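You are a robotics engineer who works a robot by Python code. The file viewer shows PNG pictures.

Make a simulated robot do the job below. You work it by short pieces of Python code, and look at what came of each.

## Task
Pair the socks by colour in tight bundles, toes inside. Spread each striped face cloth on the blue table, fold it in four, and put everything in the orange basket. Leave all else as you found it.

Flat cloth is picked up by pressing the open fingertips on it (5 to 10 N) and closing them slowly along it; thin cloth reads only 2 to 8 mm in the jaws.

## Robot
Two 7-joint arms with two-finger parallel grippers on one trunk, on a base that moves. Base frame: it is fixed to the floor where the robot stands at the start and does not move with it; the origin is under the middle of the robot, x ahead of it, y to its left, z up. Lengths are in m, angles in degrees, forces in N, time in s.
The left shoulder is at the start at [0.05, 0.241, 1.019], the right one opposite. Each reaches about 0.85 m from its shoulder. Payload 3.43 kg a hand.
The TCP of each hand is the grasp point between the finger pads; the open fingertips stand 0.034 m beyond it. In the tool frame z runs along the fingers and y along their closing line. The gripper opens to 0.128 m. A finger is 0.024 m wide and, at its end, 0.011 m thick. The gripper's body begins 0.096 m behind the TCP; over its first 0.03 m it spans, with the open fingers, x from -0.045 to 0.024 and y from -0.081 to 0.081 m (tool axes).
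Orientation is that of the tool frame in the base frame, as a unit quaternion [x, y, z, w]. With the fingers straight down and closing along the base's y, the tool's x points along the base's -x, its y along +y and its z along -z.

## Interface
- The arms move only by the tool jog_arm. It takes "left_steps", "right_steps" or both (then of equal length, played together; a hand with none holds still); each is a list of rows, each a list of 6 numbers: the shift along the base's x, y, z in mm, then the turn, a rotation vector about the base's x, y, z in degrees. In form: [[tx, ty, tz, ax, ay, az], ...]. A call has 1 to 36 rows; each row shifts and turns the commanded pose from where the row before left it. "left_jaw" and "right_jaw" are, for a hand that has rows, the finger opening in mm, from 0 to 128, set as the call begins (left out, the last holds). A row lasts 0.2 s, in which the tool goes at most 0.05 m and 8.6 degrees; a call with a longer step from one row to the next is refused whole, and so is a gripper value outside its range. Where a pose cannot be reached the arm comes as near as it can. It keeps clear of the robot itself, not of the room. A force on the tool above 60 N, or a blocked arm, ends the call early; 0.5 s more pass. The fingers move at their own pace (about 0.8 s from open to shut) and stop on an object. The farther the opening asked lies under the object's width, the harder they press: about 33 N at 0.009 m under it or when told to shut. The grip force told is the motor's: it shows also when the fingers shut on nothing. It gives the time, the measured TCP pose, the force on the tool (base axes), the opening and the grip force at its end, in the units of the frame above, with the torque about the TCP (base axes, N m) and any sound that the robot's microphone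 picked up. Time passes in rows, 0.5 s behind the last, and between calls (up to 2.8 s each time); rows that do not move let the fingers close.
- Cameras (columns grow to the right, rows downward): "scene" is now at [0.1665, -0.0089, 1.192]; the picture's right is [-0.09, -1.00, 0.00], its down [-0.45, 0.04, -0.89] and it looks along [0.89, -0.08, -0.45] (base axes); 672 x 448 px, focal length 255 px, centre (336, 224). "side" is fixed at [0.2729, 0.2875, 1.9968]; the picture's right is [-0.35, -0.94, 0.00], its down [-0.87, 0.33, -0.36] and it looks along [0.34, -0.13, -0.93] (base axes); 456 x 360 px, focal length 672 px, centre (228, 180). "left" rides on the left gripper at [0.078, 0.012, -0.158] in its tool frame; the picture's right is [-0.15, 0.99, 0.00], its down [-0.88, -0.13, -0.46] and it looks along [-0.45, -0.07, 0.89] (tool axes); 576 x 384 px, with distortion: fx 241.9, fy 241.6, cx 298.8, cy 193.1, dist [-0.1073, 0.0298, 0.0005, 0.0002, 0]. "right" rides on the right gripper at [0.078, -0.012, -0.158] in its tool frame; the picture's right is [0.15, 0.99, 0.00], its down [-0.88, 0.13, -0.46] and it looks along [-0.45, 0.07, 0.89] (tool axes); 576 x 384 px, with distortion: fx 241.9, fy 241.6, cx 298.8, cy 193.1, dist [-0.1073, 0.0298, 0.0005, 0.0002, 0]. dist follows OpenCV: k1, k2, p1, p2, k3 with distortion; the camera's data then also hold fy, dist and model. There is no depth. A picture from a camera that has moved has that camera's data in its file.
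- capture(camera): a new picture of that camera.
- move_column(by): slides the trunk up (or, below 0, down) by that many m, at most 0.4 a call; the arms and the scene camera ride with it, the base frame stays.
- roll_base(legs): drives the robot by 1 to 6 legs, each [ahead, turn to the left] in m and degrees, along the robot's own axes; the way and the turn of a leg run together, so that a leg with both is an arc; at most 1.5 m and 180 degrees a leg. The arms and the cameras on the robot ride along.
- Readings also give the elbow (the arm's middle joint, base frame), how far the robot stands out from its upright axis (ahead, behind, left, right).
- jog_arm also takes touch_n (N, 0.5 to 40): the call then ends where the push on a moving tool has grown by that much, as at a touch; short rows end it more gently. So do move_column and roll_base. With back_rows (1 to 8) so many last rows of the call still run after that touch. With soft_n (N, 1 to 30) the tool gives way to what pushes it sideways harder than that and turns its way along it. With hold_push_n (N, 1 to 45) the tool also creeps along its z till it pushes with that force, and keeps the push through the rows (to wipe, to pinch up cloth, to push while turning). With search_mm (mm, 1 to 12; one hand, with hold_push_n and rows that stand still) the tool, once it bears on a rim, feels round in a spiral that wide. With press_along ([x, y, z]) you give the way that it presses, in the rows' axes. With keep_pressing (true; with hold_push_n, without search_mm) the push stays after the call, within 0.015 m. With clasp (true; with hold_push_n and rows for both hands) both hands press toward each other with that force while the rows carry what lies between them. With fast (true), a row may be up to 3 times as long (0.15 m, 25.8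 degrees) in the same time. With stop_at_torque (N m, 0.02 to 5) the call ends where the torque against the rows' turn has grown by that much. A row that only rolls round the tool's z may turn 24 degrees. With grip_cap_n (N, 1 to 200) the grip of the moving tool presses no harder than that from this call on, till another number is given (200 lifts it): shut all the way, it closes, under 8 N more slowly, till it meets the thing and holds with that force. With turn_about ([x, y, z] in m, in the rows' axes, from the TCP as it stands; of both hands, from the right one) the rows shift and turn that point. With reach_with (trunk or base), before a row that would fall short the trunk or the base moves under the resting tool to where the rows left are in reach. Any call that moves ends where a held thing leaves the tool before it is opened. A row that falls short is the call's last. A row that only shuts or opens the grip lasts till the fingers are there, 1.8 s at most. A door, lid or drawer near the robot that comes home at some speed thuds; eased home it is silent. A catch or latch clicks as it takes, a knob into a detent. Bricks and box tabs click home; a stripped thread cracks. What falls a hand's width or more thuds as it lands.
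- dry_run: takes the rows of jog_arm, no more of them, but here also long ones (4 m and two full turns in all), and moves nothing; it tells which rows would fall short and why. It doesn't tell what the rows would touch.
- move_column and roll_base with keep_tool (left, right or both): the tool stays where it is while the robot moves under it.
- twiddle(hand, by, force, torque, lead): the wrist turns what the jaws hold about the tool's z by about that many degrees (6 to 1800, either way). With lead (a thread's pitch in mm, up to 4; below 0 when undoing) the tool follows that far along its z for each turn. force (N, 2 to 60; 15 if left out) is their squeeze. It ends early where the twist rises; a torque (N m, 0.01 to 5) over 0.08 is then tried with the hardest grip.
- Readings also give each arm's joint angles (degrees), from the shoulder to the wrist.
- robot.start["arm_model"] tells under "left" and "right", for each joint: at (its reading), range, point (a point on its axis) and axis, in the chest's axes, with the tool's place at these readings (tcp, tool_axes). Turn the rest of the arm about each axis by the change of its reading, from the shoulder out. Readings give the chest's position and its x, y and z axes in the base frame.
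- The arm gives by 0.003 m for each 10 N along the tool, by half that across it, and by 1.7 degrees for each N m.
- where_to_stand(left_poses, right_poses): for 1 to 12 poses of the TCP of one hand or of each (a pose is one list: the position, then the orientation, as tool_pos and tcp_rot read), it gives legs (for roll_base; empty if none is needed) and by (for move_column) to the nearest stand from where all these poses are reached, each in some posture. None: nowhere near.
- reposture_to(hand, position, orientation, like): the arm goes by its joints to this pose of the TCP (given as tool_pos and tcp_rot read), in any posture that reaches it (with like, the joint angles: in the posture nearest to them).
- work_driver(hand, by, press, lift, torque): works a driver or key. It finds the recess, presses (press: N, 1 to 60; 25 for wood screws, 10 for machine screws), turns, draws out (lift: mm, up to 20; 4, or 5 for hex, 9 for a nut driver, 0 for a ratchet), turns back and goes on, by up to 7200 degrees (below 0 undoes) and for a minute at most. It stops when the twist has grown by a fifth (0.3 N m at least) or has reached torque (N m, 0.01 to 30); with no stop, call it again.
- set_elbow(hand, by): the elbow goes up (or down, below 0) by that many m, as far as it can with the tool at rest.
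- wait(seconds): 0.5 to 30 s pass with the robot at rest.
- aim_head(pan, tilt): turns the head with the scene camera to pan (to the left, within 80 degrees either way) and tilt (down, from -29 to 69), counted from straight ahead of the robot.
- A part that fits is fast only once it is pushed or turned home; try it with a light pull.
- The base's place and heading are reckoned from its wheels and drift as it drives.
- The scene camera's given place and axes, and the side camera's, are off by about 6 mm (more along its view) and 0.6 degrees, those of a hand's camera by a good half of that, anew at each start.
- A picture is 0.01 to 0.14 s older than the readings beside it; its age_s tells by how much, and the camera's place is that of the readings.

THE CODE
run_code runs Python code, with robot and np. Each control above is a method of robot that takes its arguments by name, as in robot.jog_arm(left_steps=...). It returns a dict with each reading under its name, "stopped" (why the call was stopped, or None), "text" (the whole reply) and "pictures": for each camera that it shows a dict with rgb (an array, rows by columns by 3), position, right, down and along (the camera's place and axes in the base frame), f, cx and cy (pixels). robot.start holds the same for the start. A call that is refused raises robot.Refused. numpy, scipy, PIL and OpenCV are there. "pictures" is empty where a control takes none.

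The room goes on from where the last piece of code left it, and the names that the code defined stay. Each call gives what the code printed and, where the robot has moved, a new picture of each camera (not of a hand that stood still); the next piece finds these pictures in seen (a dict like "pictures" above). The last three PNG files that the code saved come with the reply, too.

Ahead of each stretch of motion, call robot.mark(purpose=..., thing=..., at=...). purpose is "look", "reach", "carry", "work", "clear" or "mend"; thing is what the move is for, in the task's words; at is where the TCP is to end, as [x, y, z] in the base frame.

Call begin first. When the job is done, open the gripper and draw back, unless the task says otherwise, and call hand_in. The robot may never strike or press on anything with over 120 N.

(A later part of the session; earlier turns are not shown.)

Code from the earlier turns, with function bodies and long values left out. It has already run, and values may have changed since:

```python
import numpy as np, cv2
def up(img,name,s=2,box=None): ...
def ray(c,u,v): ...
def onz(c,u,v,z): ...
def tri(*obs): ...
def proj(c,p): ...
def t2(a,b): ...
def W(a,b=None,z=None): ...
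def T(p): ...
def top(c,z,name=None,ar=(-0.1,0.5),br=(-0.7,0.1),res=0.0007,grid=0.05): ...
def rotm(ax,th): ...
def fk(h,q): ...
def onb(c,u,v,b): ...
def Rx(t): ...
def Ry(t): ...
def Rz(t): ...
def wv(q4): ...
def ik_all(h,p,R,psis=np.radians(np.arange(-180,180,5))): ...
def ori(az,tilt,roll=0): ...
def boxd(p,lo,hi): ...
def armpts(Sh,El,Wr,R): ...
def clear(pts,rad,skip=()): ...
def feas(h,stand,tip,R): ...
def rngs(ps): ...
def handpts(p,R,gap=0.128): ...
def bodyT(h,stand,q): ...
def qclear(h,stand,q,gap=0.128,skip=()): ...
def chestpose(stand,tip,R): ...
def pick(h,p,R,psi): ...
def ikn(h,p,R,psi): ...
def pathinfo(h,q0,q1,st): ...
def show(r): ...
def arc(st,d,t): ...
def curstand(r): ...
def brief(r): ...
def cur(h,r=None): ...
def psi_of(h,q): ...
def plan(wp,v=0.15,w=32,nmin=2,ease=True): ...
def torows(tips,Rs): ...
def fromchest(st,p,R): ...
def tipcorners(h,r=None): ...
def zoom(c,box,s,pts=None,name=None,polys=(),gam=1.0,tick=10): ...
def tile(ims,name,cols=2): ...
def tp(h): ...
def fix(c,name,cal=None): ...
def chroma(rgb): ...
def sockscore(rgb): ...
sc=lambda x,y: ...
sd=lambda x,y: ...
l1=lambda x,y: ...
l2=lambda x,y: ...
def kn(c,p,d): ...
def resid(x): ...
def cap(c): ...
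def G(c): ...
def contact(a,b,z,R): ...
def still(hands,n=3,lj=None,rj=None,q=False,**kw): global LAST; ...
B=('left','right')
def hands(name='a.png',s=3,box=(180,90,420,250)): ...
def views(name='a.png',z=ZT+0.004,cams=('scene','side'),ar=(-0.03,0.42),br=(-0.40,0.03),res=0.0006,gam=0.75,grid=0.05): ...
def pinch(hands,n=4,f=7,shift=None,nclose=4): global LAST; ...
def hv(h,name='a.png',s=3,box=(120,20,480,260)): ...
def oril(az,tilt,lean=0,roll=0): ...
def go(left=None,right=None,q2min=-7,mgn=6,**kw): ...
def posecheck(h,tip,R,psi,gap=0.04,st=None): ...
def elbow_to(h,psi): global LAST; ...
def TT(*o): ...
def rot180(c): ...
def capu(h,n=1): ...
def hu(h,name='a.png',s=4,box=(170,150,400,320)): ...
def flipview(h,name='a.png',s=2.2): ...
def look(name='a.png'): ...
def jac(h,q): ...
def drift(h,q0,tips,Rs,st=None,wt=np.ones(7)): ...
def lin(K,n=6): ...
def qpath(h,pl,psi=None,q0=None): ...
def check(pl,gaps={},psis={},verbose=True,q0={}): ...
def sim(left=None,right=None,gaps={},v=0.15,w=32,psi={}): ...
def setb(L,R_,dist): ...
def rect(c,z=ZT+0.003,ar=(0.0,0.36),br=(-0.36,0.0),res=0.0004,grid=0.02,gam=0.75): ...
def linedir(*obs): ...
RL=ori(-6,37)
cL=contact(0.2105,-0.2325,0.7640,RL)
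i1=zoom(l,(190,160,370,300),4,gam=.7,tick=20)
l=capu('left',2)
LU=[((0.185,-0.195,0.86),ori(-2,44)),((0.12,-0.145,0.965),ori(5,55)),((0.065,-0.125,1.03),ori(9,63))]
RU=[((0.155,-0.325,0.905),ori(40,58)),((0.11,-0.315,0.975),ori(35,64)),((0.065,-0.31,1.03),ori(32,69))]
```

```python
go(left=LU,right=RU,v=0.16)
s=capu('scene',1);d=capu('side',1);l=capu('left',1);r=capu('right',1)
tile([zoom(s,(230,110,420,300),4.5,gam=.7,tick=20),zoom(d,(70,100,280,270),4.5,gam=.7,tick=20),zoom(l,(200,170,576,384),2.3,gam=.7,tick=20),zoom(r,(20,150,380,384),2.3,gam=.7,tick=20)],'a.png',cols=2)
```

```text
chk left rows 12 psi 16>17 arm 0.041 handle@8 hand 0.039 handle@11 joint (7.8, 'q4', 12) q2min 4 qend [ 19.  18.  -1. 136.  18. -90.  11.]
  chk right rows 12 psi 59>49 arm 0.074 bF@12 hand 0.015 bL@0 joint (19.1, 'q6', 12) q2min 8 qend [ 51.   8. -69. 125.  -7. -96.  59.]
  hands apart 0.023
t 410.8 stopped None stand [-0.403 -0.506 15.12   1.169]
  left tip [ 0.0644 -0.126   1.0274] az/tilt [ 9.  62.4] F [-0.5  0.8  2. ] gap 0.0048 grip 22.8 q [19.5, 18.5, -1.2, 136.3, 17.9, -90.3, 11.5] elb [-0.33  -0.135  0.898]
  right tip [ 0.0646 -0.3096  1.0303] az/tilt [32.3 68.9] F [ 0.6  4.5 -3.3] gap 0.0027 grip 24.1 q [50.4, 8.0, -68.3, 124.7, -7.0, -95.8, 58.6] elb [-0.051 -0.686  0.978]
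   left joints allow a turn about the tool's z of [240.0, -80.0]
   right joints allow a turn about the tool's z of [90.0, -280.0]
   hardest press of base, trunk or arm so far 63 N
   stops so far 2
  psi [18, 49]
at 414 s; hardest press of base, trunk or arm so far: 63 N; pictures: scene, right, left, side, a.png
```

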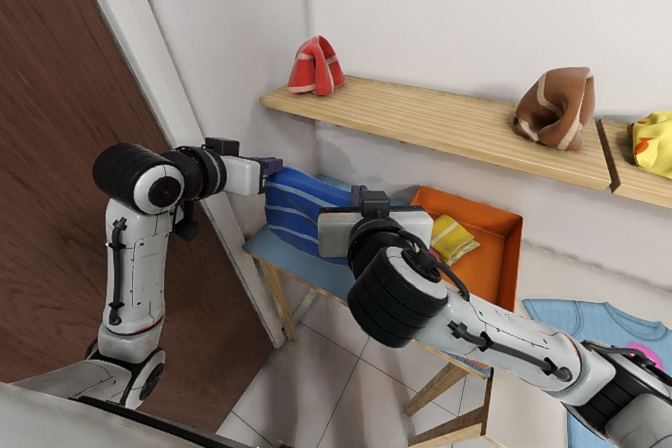

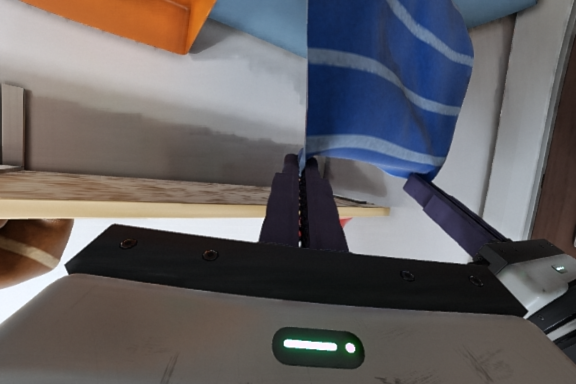

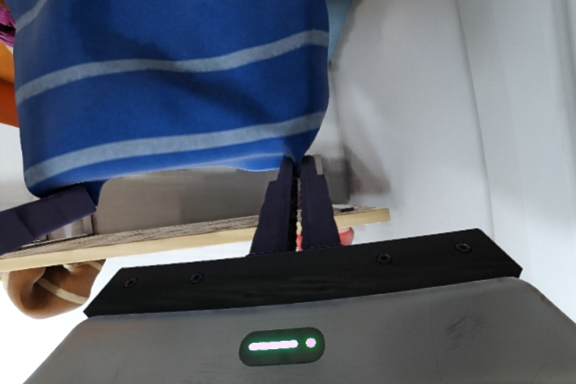

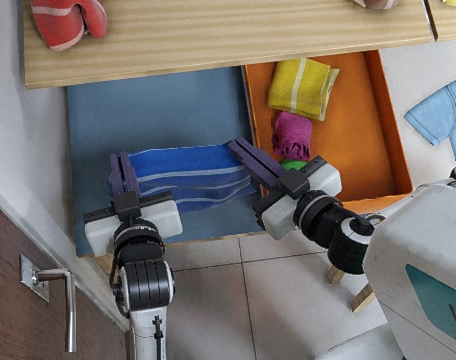

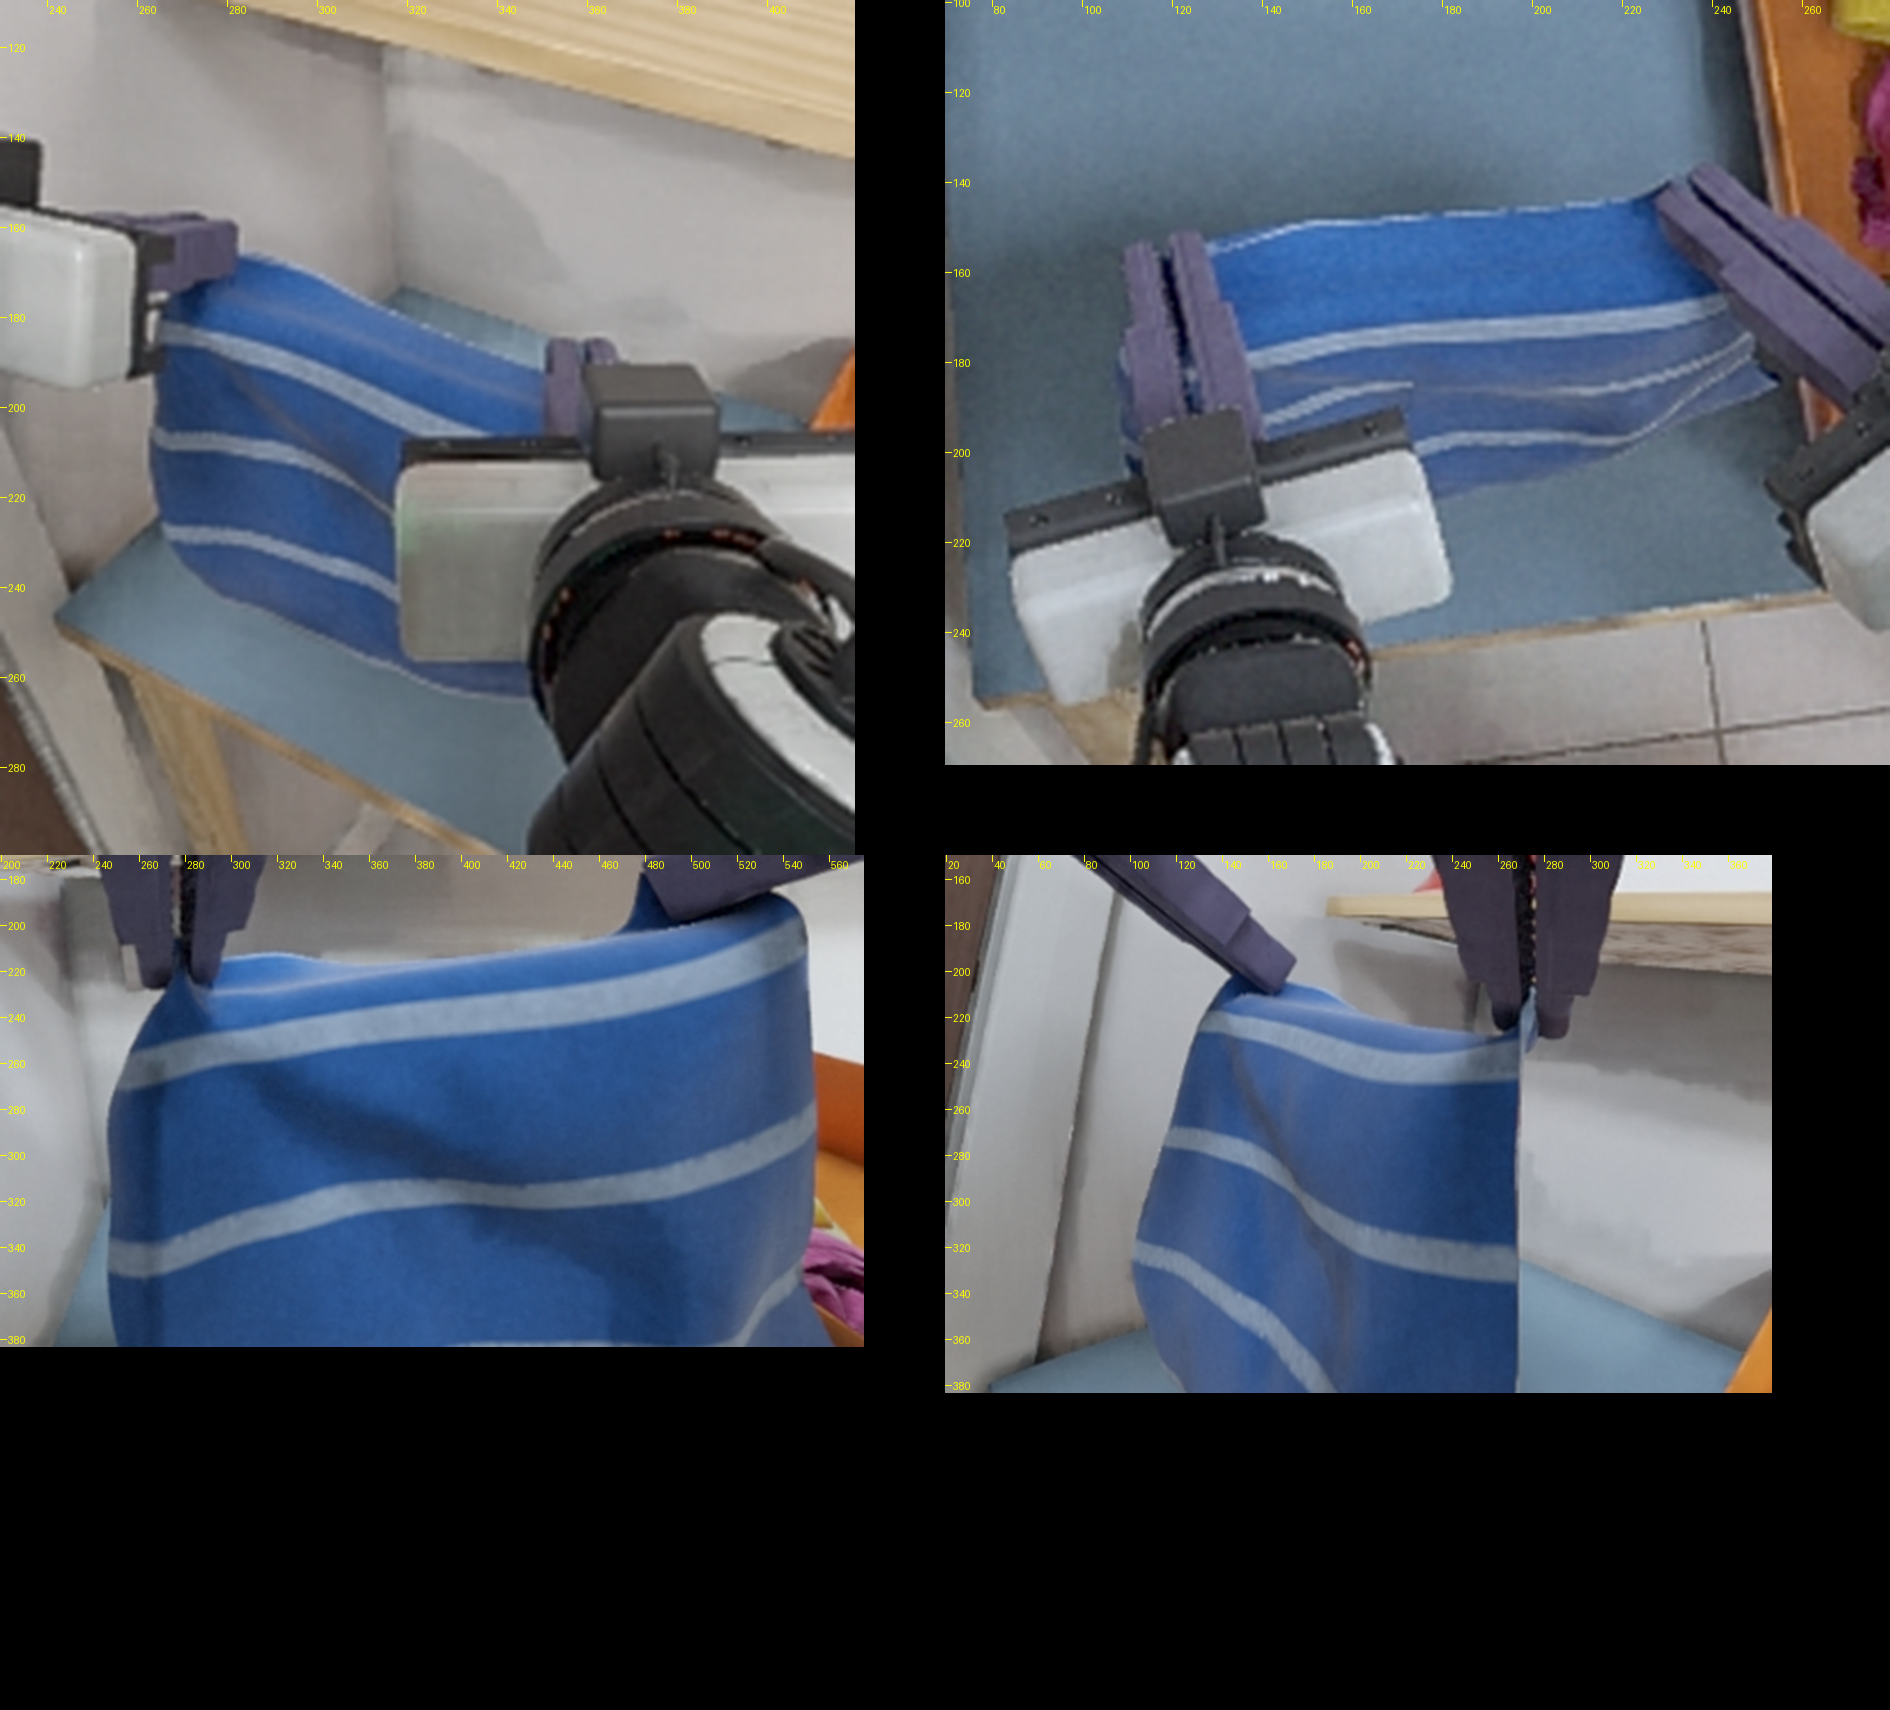

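```python
Ls=[(0.17,-0.118,1.015),(0.285,-0.11,1.0),(0.262,-0.108,0.96),(0.195,-0.108,0.895),(0.12,-0.108,0.826),(0.055,-0.108,0.778)]
Rs_=[(a,b-0.188,z) for a,b,z in Ls]
LD=list(zip(Ls,[ori(10,74),ori(10,82),ori(10,77),ori(12,66),ori(14,56),ori(16,50)]))
RD=list(zip(Rs_,[ori(28,74),ori(24,81),ori(24,76),ori(22,64),ori(18,48),ori(14,36)]))
sim(LD,RD);sim(LD,RD,psi={'left':8});
```

```text
chk left rows 20 psi 18>16 arm 0.041 handle@0 hand 0.008 shelf@8 joint (7.8, 'q4', 0) q2min 7 qend [ -3.  13.  -5. 115.   4. -61.  13.]
  chk right rows 20 psi 49>35 arm 0.030 shelf@8 hand -0.007 shelf@7 joint (17.2, 'q2', 20) q2min -6 qend [ 38.  -6. -67.  87.  -1. -94.  68.]
  hands apart 0.016
  chk left rows 20 psi 8>6 arm 0.044 shelf@8 hand 0.008 shelf@8 joint (7.8, 'q4', 0) q2min 2 qend [ -3.   5.   1. 115.   3. -62.   3.]
  chk right rows 20 psi 49>35 arm 0.030 shelf@8 hand -0.007 shelf@7 joint (17.2, 'q2', 20) q2min -6 qend [ 38.  -6. -67.  87.  -1. -94.  68.]
  hands apart 0.016
at 414 s; hardest press of base, trunk or arm so far: 63 N; pictures: none, as the robot has not moved
```

```python
Ls=[(0.165,-0.118,1.015),(0.28,-0.11,1.003),(0.262,-0.108,0.958),(0.195,-0.108,0.893),(0.12,-0.108,0.825),(0.055,-0.108,0.778)]
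Rs_=[(a,b-0.188,z) for a,b,z in Ls]
LD=list(zip(Ls,[ori(9,78),ori(8,89),ori(9,80),ori(11,67),ori(13,56),ori(14,50)]))
RD=list(zip(Rs_,[ori(27,80),ori(22,89),ori(22,80),ori(21,65),ori(18,48),ori(15,36)]))
go(left=LD,right=RD,dry=True,v=0.14);
```

```text
left q2 min 7.9 margins [ 63.  31. 138.   8. 146.  25. 161.]
  chk left rows 21 psi 18>17 arm 0.041 handle@0 hand 0.026 shelf@8 joint (7.8, 'q4', 0) q2min 8 qend [ -3.  14.  -4. 115.   7. -61.  10.]
  chk right rows 21 psi 49>36 arm 0.052 shelf@8 hand 0.015 shelf@8 joint (18.0, 'q2', 21) q2min -5 qend [ 38.  -5. -68.  88.   0. -93.  68.]
  hands apart 0.022
  dry: every row is in reach
at 415 s; hardest press of base, trunk or arm so far: 63 N; pictures: scene, side
```

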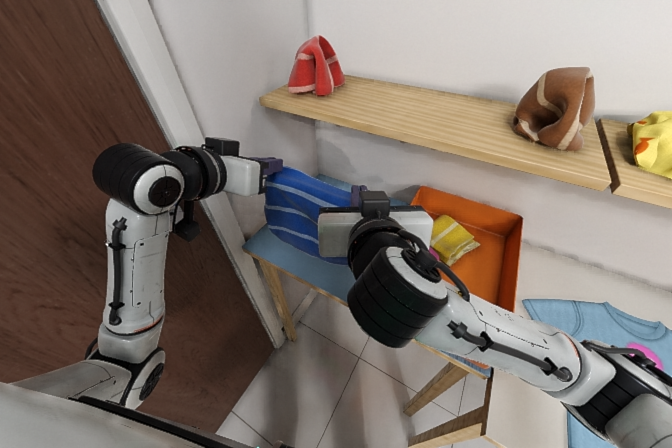

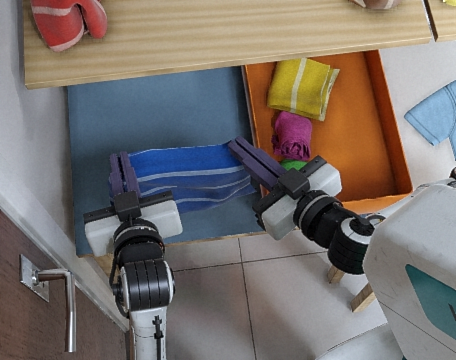

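```python
go(left=LD,right=RD,v=0.14)
tile([rect(capu('scene',2),res=0.0005),rect(capu('side',2),res=0.0005)],'a.png')
r=capu('right',2);l=capu('left',2)
tile([zoom(l,(180,130,500,330),3,gam=.7,tick=20),zoom(r,(60,130,370,330),3,gam=.7,tick=20)],'b.png')
```

```text
chk left rows 21 psi 18>17 arm 0.041 handle@0 hand 0.026 shelf@8 joint (7.8, 'q4', 0) q2min 8 qend [ -3.  14.  -4. 115.   7. -61.  10.]
  chk right rows 21 psi 49>36 arm 0.052 shelf@8 hand 0.015 shelf@8 joint (18.0, 'q2', 21) q2min -5 qend [ 38.  -5. -68.  88.   0. -93.  68.]
  hands apart 0.022
t 419.6 stopped None stand [-0.403 -0.506 15.12   1.17 ]
  left tip [ 0.0558 -0.1084  0.7798] az/tilt [13.6 50.4] F [ 3.3 -0.9  4.2] gap 0.0048 grip 22.1 q [-3.1, 13.4, -3.7, 114.7, 6.9, -60.1, 8.9] elb [-0.433 -0.19   0.867]
  right tip [ 0.0556 -0.2945  0.7803] az/tilt [15.2 36.6] F [2.5 5.4 1.9] gap 0.0031 grip 24.6 q [38.4, -4.9, -68.4, 88.0, 0.0, -93.2, 68.6] elb [-0.114 -0.631  0.934]
   left joints allow a turn about the tool's z of [290.0, -40.0]
   right joints allow a turn about the tool's z of [60.0, -290.0]
   hardest press of base, trunk or arm so far 63 N
   stops so far 2
  psi [17, 37]
at 420 s; hardest press of base, trunk or arm so far: 63 N; pictures: scene, right, left, side, a.png, b.png
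```

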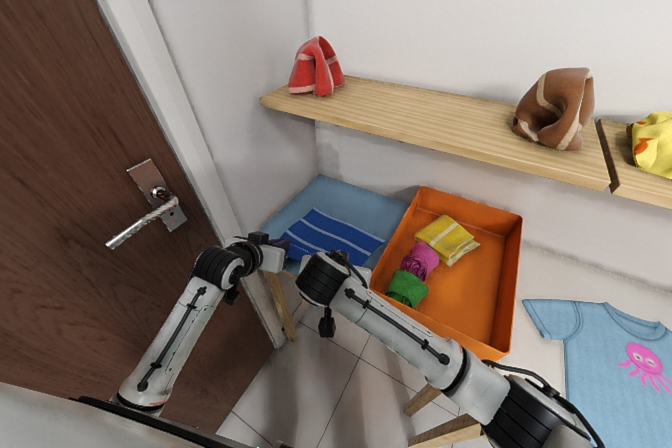

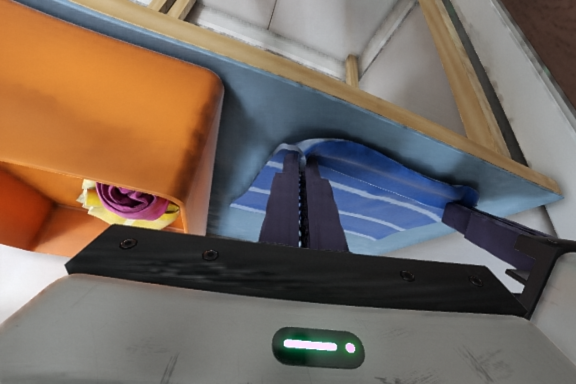

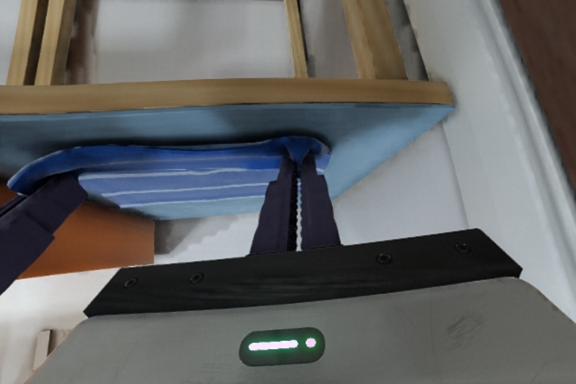

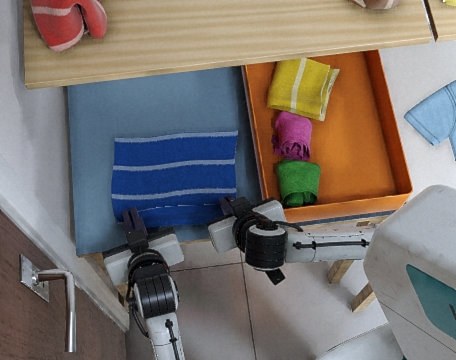

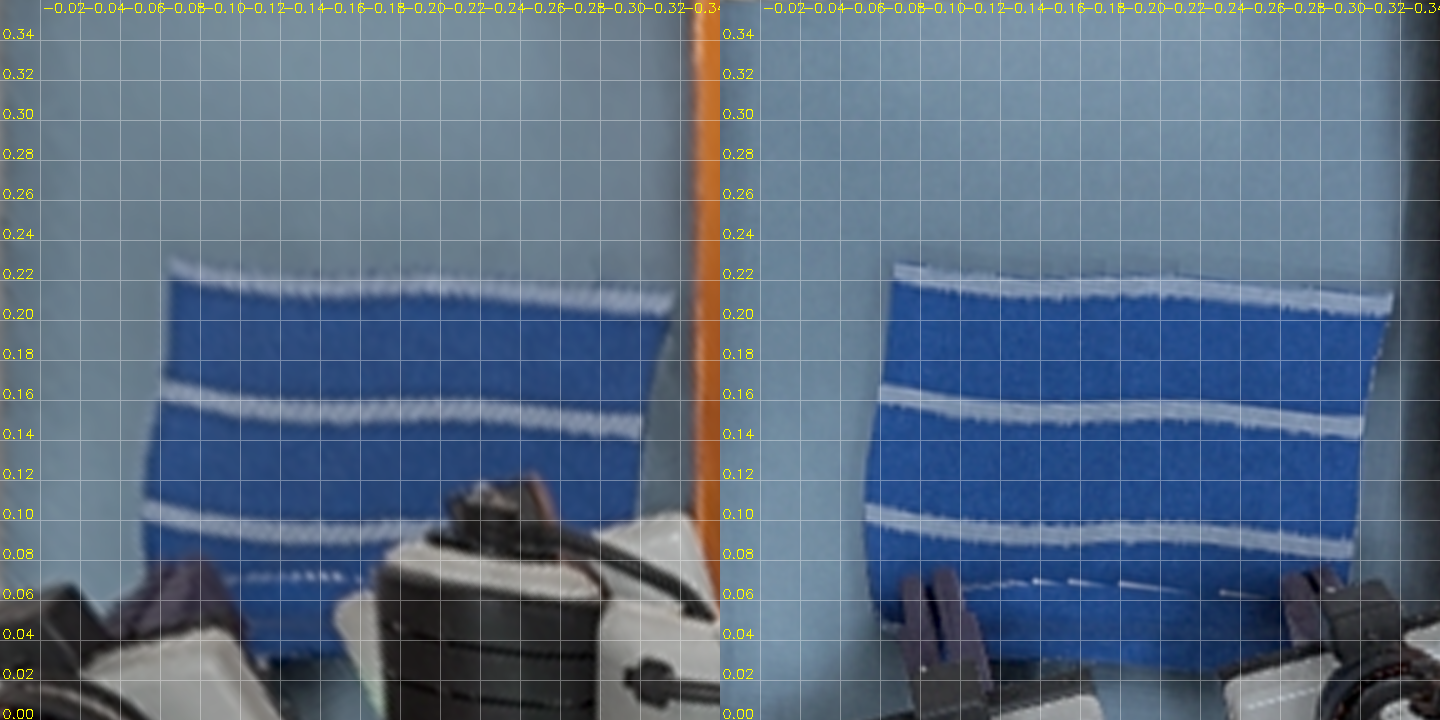

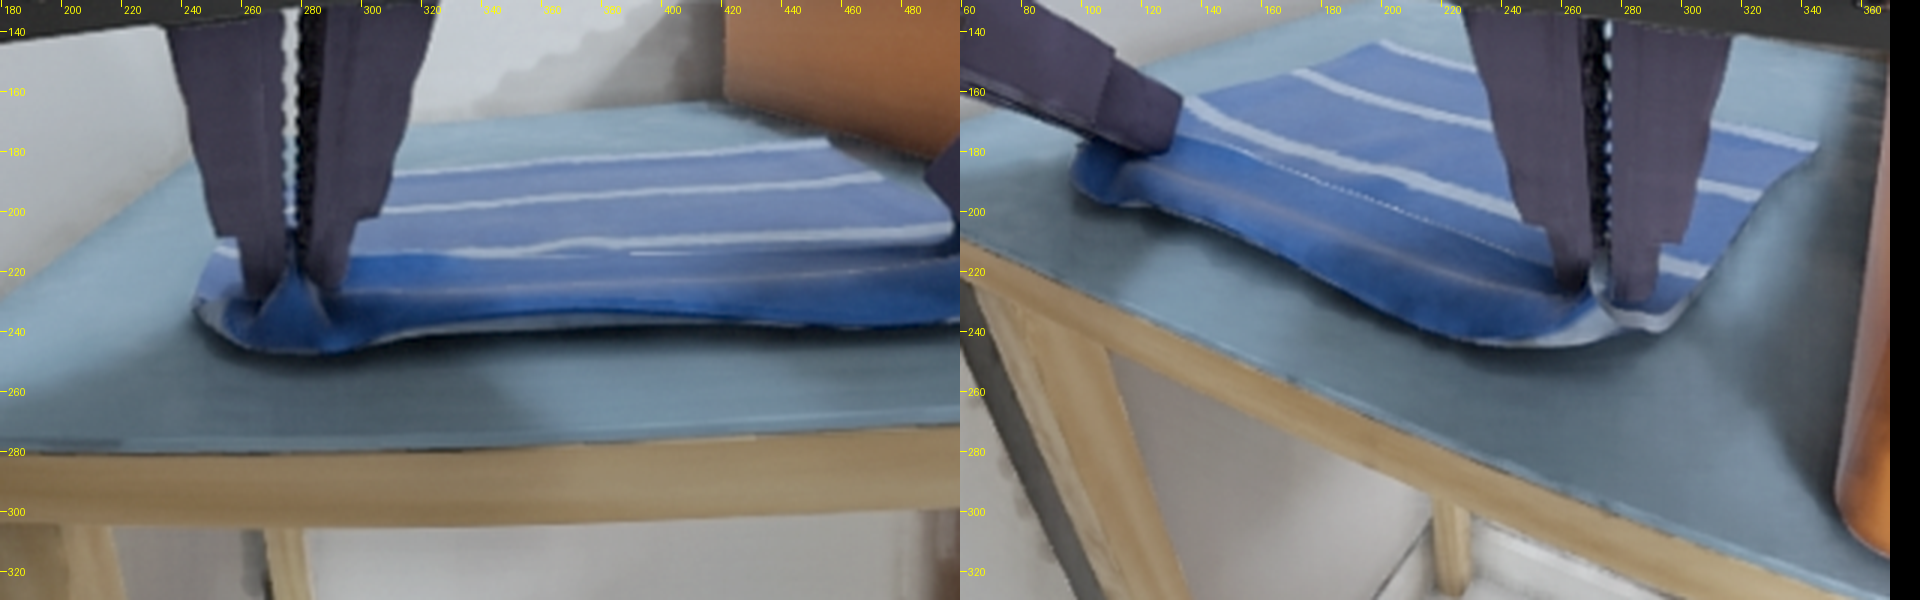

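```python
robot.mark(purpose='clear',thing='blue face cloth',at=list(W(np.array([0.02,-0.2,0.85]))))
Rl=ori(14,63);Rr=ori(16,52)
go(left=[((0.038,-0.108,0.812),Rl)],right=[((0.038,-0.296,0.812),Rr)],v=0.09,quiet=True)
r=capu('right',1);l=capu('left',1);i1=zoom(l,(180,130,500,330),3,gam=.7,tick=20)
go(left=[((0.036,-0.108,0.814),Rl)],right=[((0.036,-0.296,0.814),Rr)],lj=26,rj=26,nmin=2,hold=1,quiet=True)
go(left=[((0.04,-0.108,0.845),ori(14,61))],right=[((0.04,-0.296,0.845),ori(16,52))],v=0.12)
tile([rect(capu('scene',2),ar=(-0.06,0.3),res=0.0005),rect(capu('side',2),ar=(-0.06,0.3),res=0.0005)],'a.png')
l=capu('left',2)
tile([i1,zoom(l,(180,150,500,350),3,gam=.7,tick=20)],'b.png')
```

```text
chk left rows 3 psi 17>18 arm 0.061 handle@3 hand 0.025 handle@3 joint (18.3, 'q4', 3) q2min 13 qend [-10.  14.  -1. 126.   5. -54.  10.]
  chk right rows 3 psi 39>39 arm 0.071 bF@3 hand 0.021 bF@0 joint (16.3, 'q6', 3) q2min -3 qend [ 38.  -3. -76. 100. -14. -99.  73.]
  hands apart 0.024
t 423.2 stopped None stand [-0.403 -0.505 15.12   1.169]
  left tip [ 0.04   -0.1087  0.8449] az/tilt [14.2 61.3] F [-0.2  4.1  2.4] gap 0.0255 grip 0.0 q [-10.3, 13.7, -1.3, 125.7, 4.8, -53.5, 10.1] elb [-0.47  -0.198  0.869]
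  right tip [ 0.0397 -0.2953  0.845 ] az/tilt [16.  52.2] F [ 0.3 -0.1 -1.3] gap 0.0258 grip 0.0 q [38.4, -3.2, -76.8, 99.9, -14.1, -98.8, 73.3] elb [-0.113 -0.639  0.931]
   left joints allow a turn about the tool's z of [270.0, -40.0]
   right joints allow a turn about the tool's z of [60.0, -240.0]
   hardest press of base, trunk or arm so far 63 N
   stops so far 2
  psi [17, 40]
at 423 s; hardest press of base, trunk or arm so far: 63 N; pictures: scene, right, left, side, a.png, b.png
```

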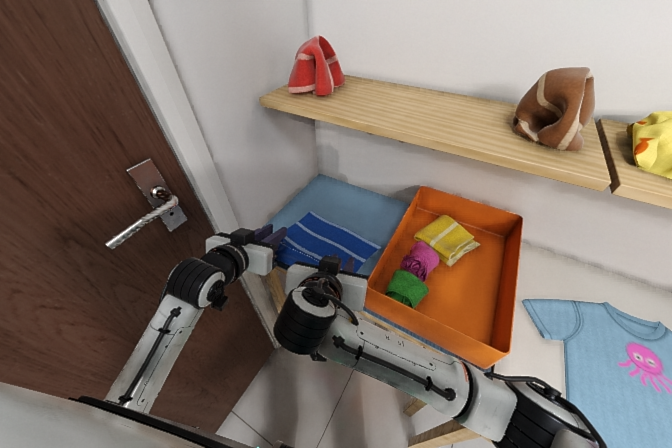

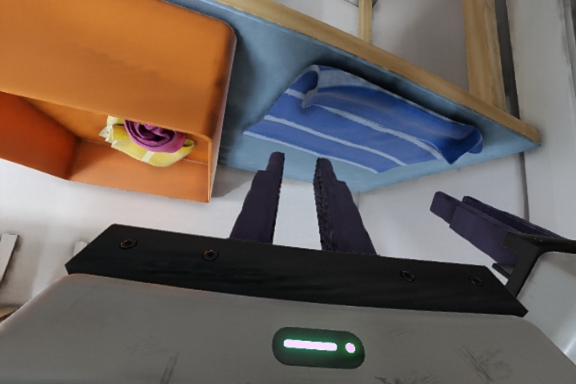

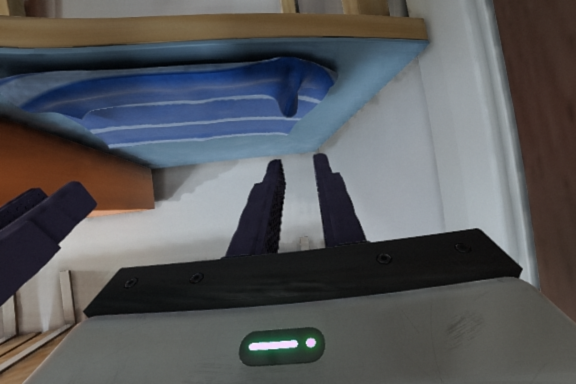

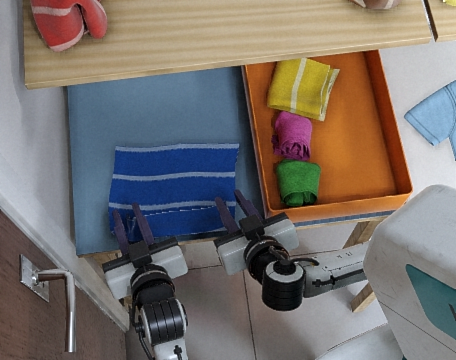

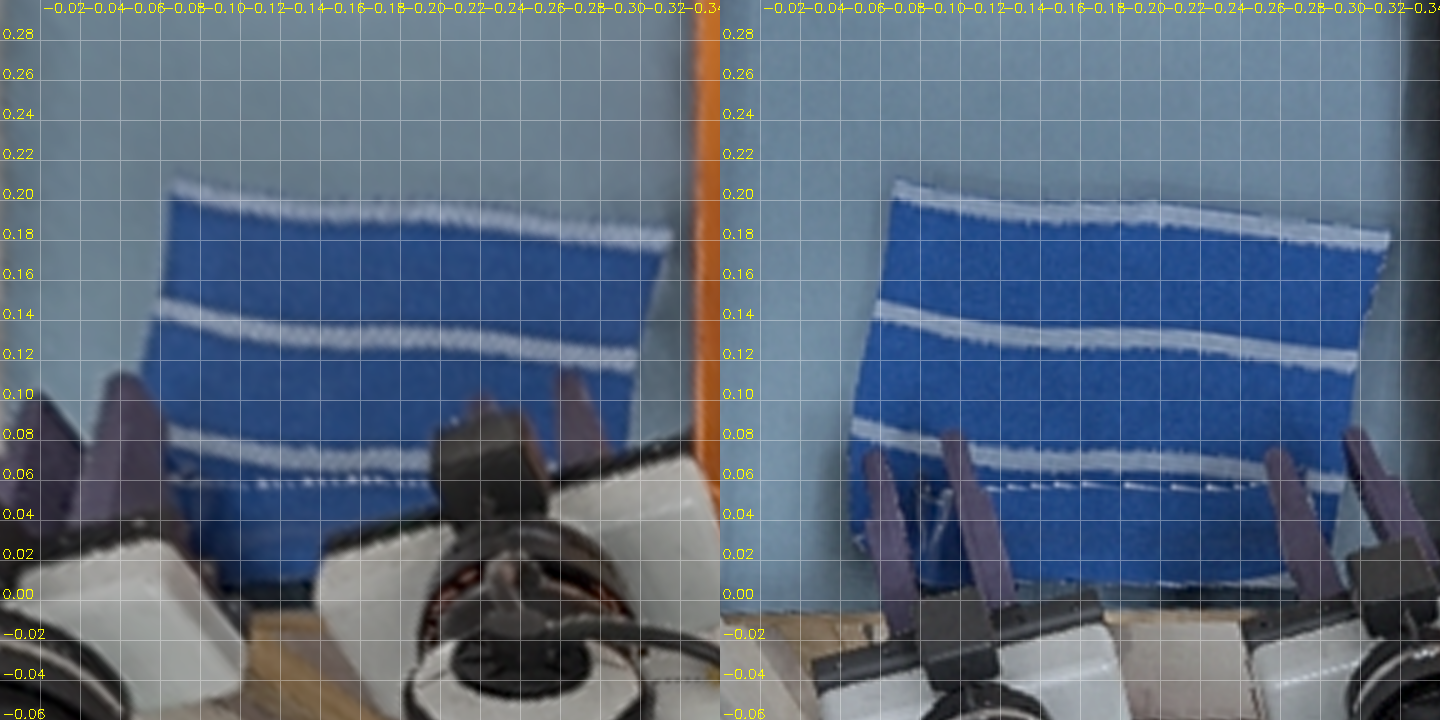

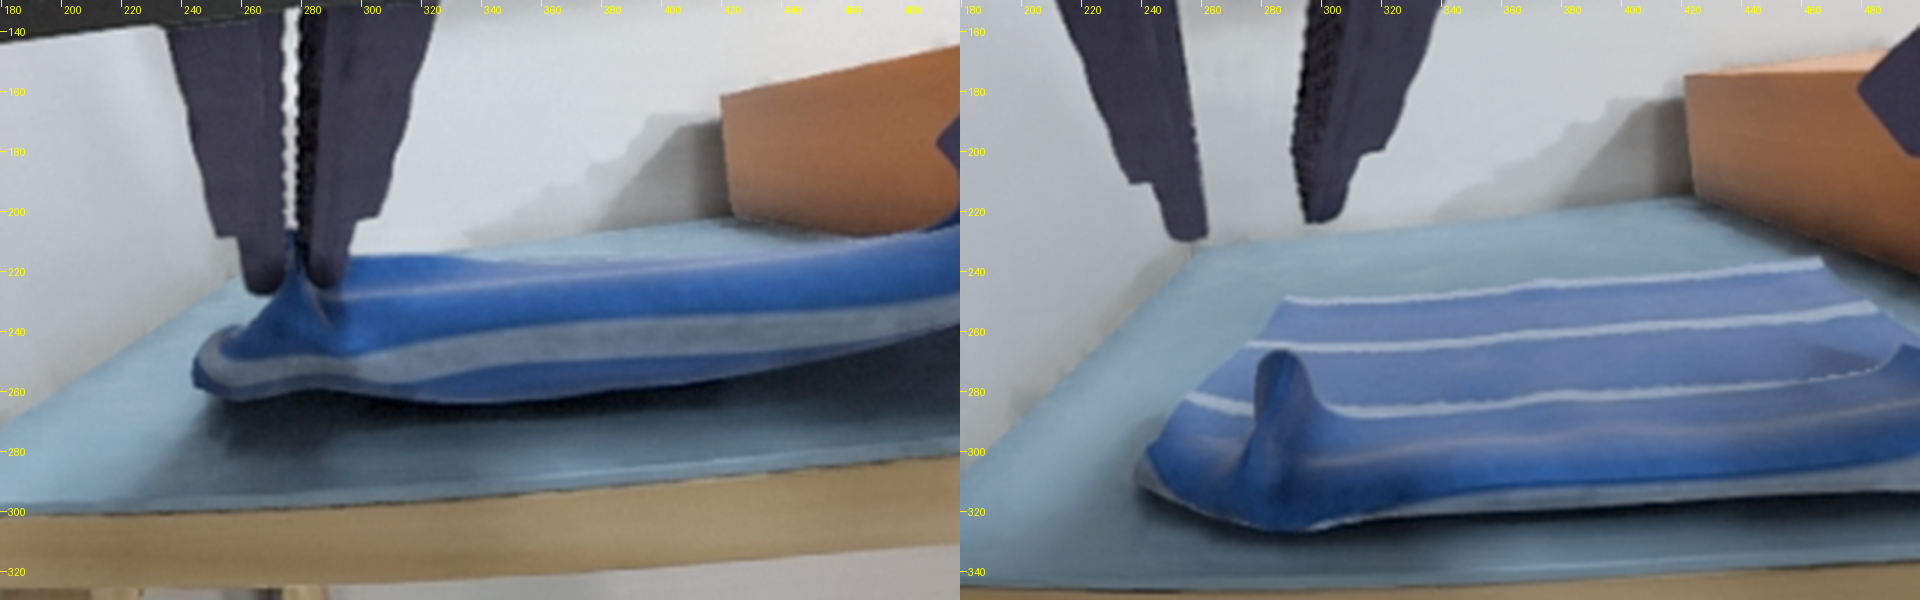

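```python
RL=ori(8,38);RR=ori(1,30)
cL=contact(0.194,-0.0925,0.7635,RL);cR=contact(0.170,-0.317,0.7635,RR)
robot.mark(purpose='mend',thing='blue face cloth',at=list(W(cL-0.034*RL[:,2])))
elbow_to('right',56)
go(left=[((0.14,-0.10,0.82),ori(12,48)),(cL+[0,0,0.003],RL)],right=[((0.125,-0.305,0.825),ori(6,38)),(cR+[0,0,0.003],RR)],lj=30,rj=28,v=0.15)
r=capu('right',2);l=capu('left',2)
tile([zoom(l,(190,160,370,300),4,gam=.7,tick=20),zoom(r,(190,160,370,300),4,gam=.7,tick=20)],'a.png')
```

```text
elbow by 0.0425 psi 57 None
  chk left rows 8 psi 17>16 arm 0.030 handle@7 hand 0.022 handle@2 joint (18.4, 'q4', 0) q2min 11 qend [ 33.  11. -11.  74.  15. -67.   0.]
  chk right rows 8 psi 57>52 arm 0.058 bL@8 hand 0.011 bL@8 joint (14.5, 'q6', 0) q2min -7 qend [ 57.  -7. -68.  58.  20. -83.  74.]
  hands apart 0.022
t 426.9 stopped None stand [-0.403 -0.505 15.12   1.17 ]
  left tip [ 0.2021 -0.0916  0.7727] az/tilt [ 7.5 37.9] F [0.1 2.7 1. ] gap 0.0296 grip 0.0 q [33.5, 10.9, -10.8, 73.5, 15.7, -67.1, 0.2] elb [-0.254 -0.158  0.927]
  right tip [ 0.1784 -0.3175  0.772 ] az/tilt [ 0.6 29.8] F [-0.2  0.7 -1.5] gap 0.0279 grip 0.2 q [57.0, -7.1, -68.6, 58.3, 20.4, -83.1, 74.2] elb [-0.056 -0.602  1.01 ]
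   left joints allow a turn about the tool's z of [250.0, -140.0]
   right joints allow a turn about the tool's z of [100.0, -270.0]
   hardest press of base, trunk or arm so far 63 N
   stops so far 2
  psi [16, 52]
at 427 s; hardest press of base, trunk or arm so far: 63 N; pictures: scene, right, left, side, a.png
```

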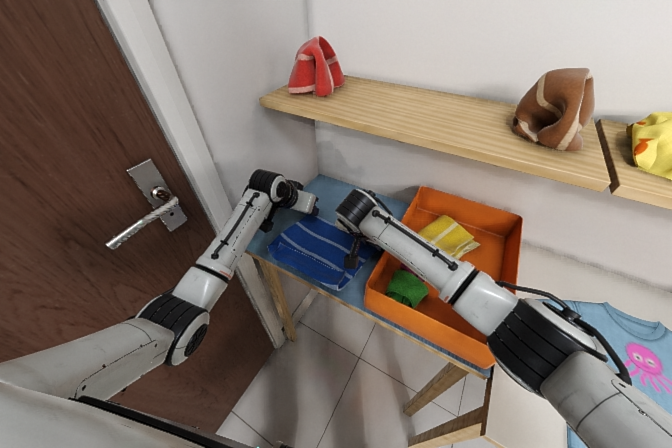

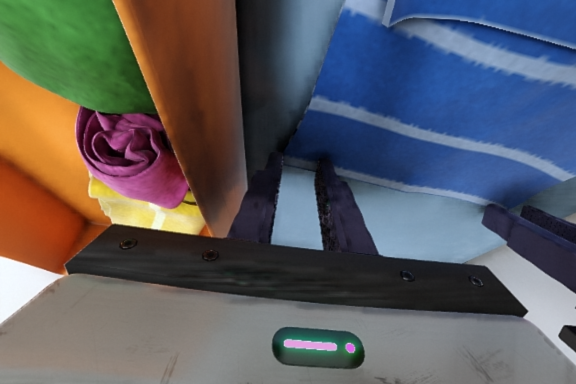

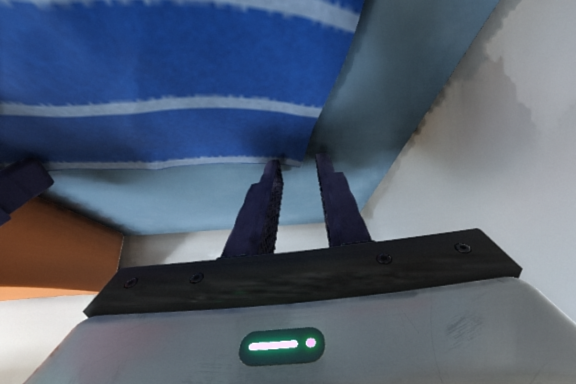

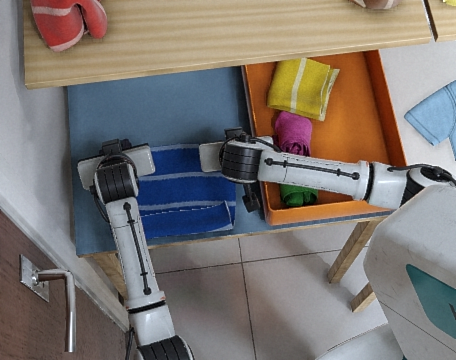

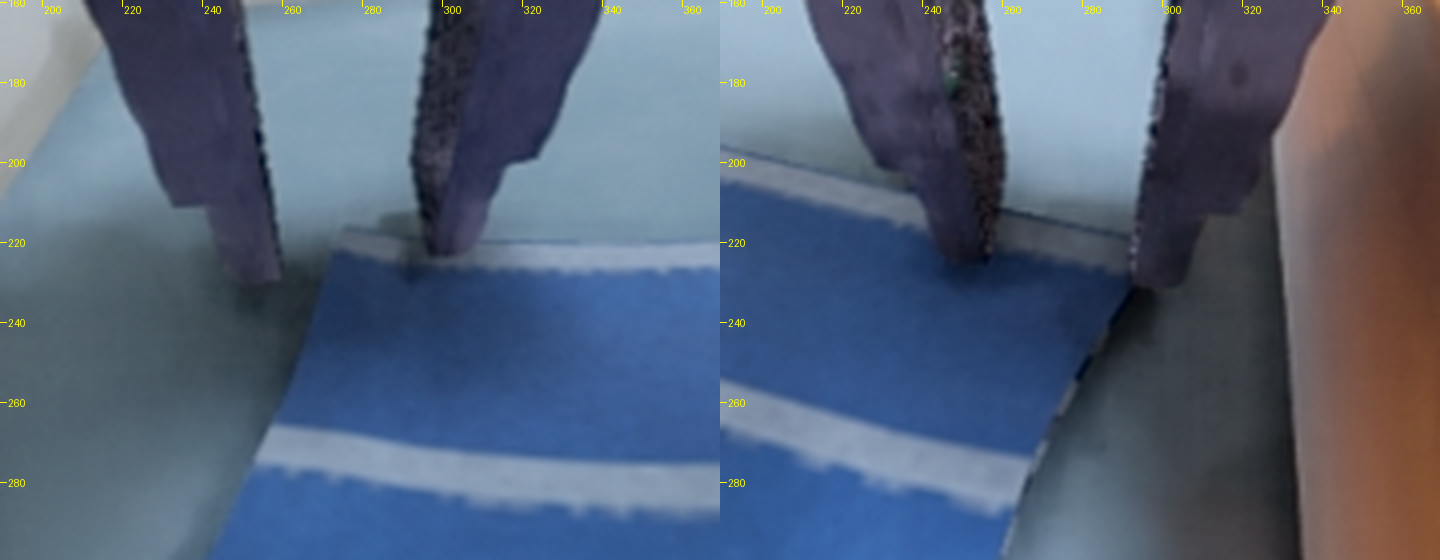

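```python
print(cur('left'),cur('right'))
```

```text
(array([ 0.2021, -0.0916,  0.7727]), array([[-0.7818, -0.136 ,  0.6086],
       [-0.1103,  0.9907,  0.0796],
       [-0.6138, -0.0049, -0.7895]])) (array([ 0.1784, -0.3175,  0.772 ]), array([[-0.8674, -0.0111,  0.4975],
       [-0.0099,  0.9999,  0.005 ],
       [-0.4975, -0.0006, -0.8674]]))
at 427 s; hardest press of base, trunk or arm so far: 63 N; pictures: none, as the robot has not moved
```

```python
look('x.png')
```

```text
at 427 s; hardest press of base, trunk or arm so far: 63 N; pictures: x.png
```

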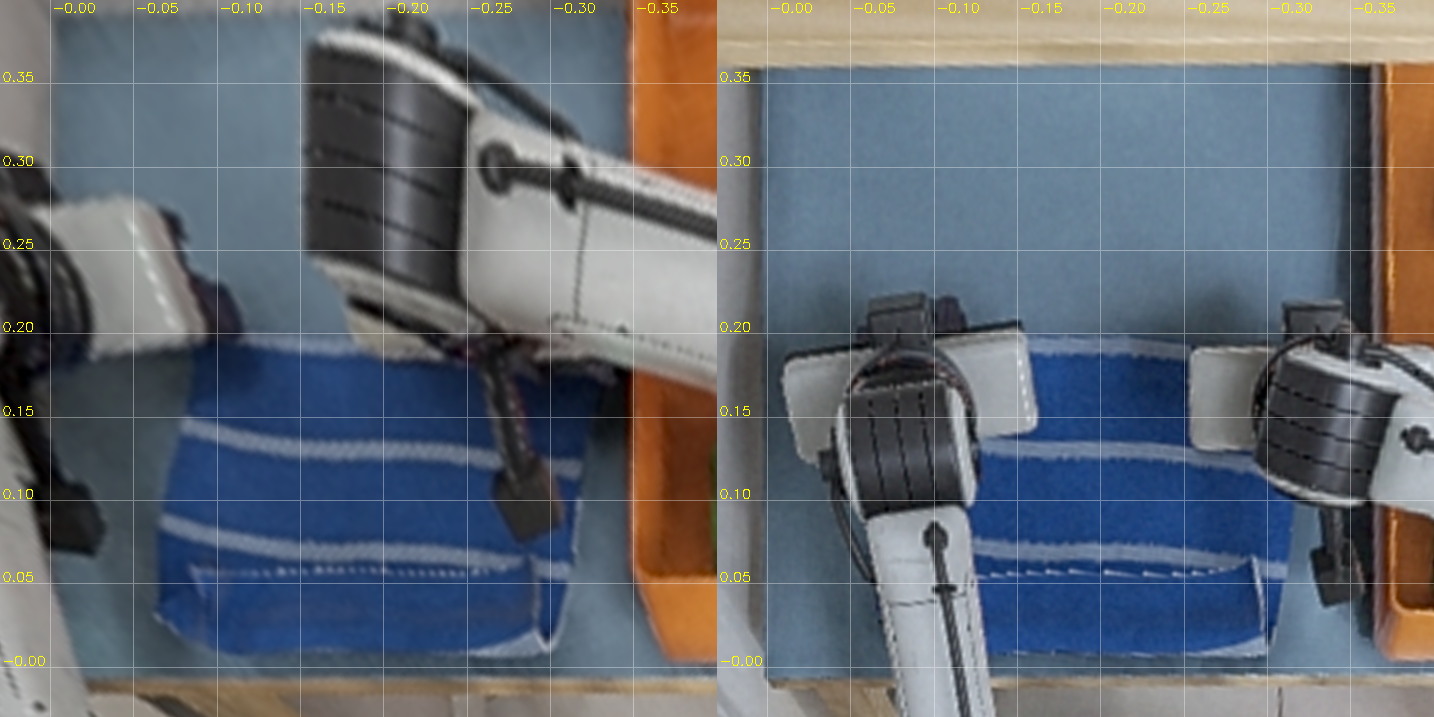

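```python
cl=capu('left',2);cr=capu('right',2)
tile([zoom(cl,(130,60,430,300),3,gam=0.7,tick=20),zoom(cr,(140,60,440,300),3,gam=0.7,tick=20)],'x.png',2)
```

```text
at 427 s; hardest press of base, trunk or arm so far: 63 N; pictures: x.png
```

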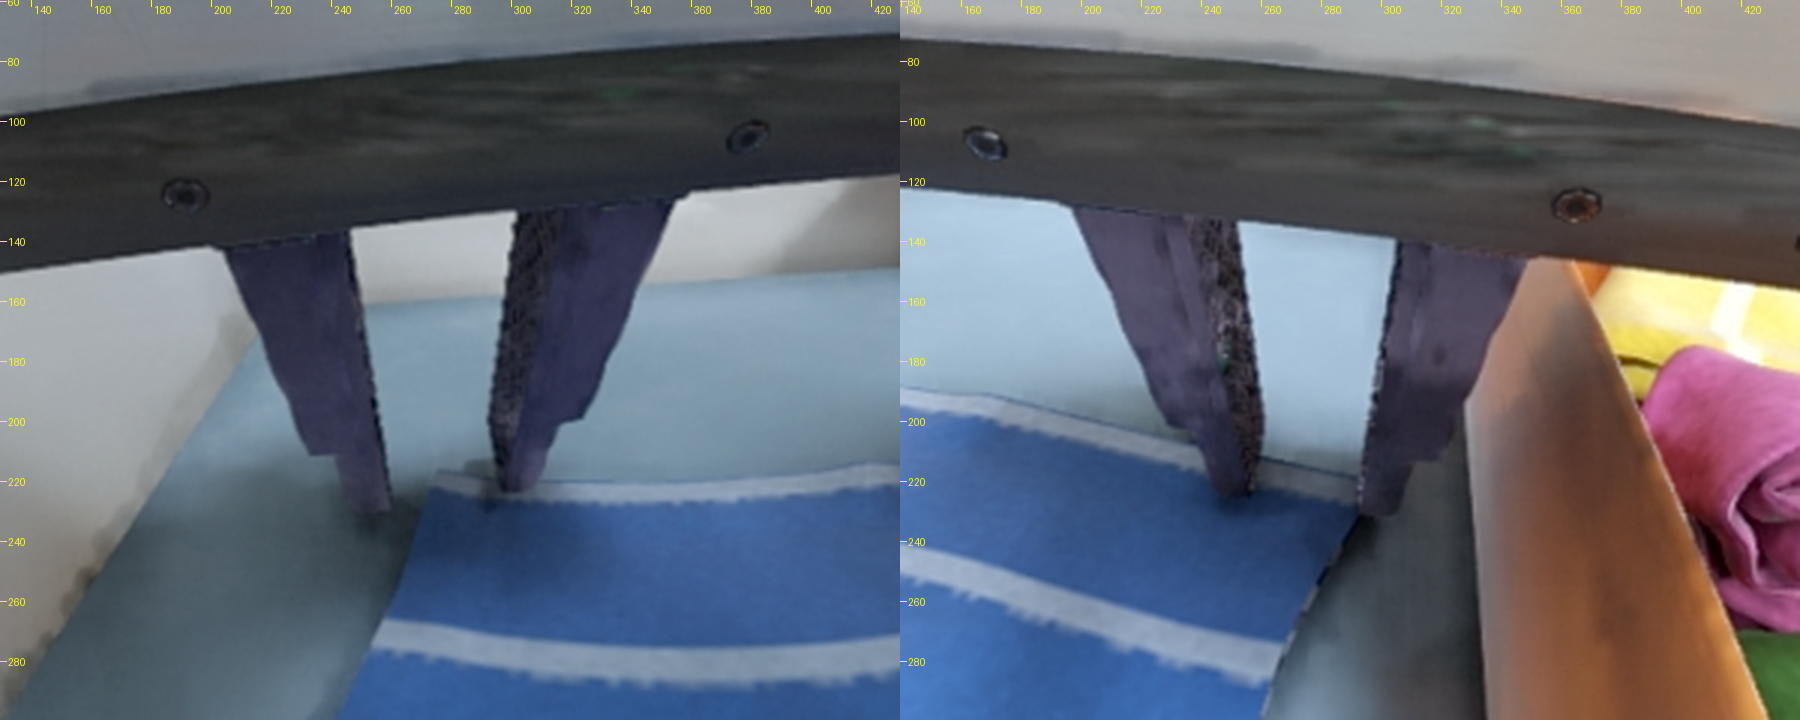

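```python
RL=ori(8,38);RR=ori(1,30)
robot.mark(purpose='mend',thing='blue striped face cloth',at=list(W((0.198,-0.095,0.79))) if False else [float(x) for x in W(np.array([0.198,-0.095,0.77])-0.034*RL[:,2])])
go(left=[((0.198,-0.0955,0.7705),RL)],right=[((0.1775,-0.3175,0.770),RR)],nmin=2,quiet=True)
pinch(B,n=3,f=7,shift={'left':-0.012*RL[:,1],'right':0.012*RR[:,1]},nclose=6)
cl=capu('left',1);cr=capu('right',1)
tile([zoom(cl,(130,60,430,300),3,gam=0.7,tick=20),zoom(cr,(140,60,440,300),3,gam=0.7,tick=20)],'x.png',2)
```

```text
pressed [('left', array([ 0.1985, -0.0951,  0.7697]), 5.8), ('right', array([ 0.1783, -0.3166,  0.7687]), 5.8)]
t 430.2 stopped None stand [-0.404 -0.506 15.126  1.17 ]
  left tip [ 0.1999 -0.107   0.7697] az/tilt [ 7.8 38.2] F [-0.4  3.9  6.5] gap 0.0027 grip 33.5 q [32.2, 9.7, -11.8, 75.1, 13.8, -67.1, 1.8] elb [-0.257 -0.166  0.922]
  right tip [ 0.1776 -0.3039  0.7687] az/tilt [ 1.1 30.4] F [-2.  -2.   7.7] gap 0.0034 grip 32.6 q [57.2, -10.0, -68.7, 54.0, 19.5, -81.0, 73.8] elb [-0.062 -0.588  1.013]
   left joints allow a turn about the tool's z of [260.0, -120.0]
   right joints allow a turn about the tool's z of [70.0, -260.0]
   hardest press of base, trunk or arm so far 63 N
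   stops so far 2
at 430 s; hardest press of base, trunk or arm so far: 63 N; pictures: scene, right, left, side, x.png
```

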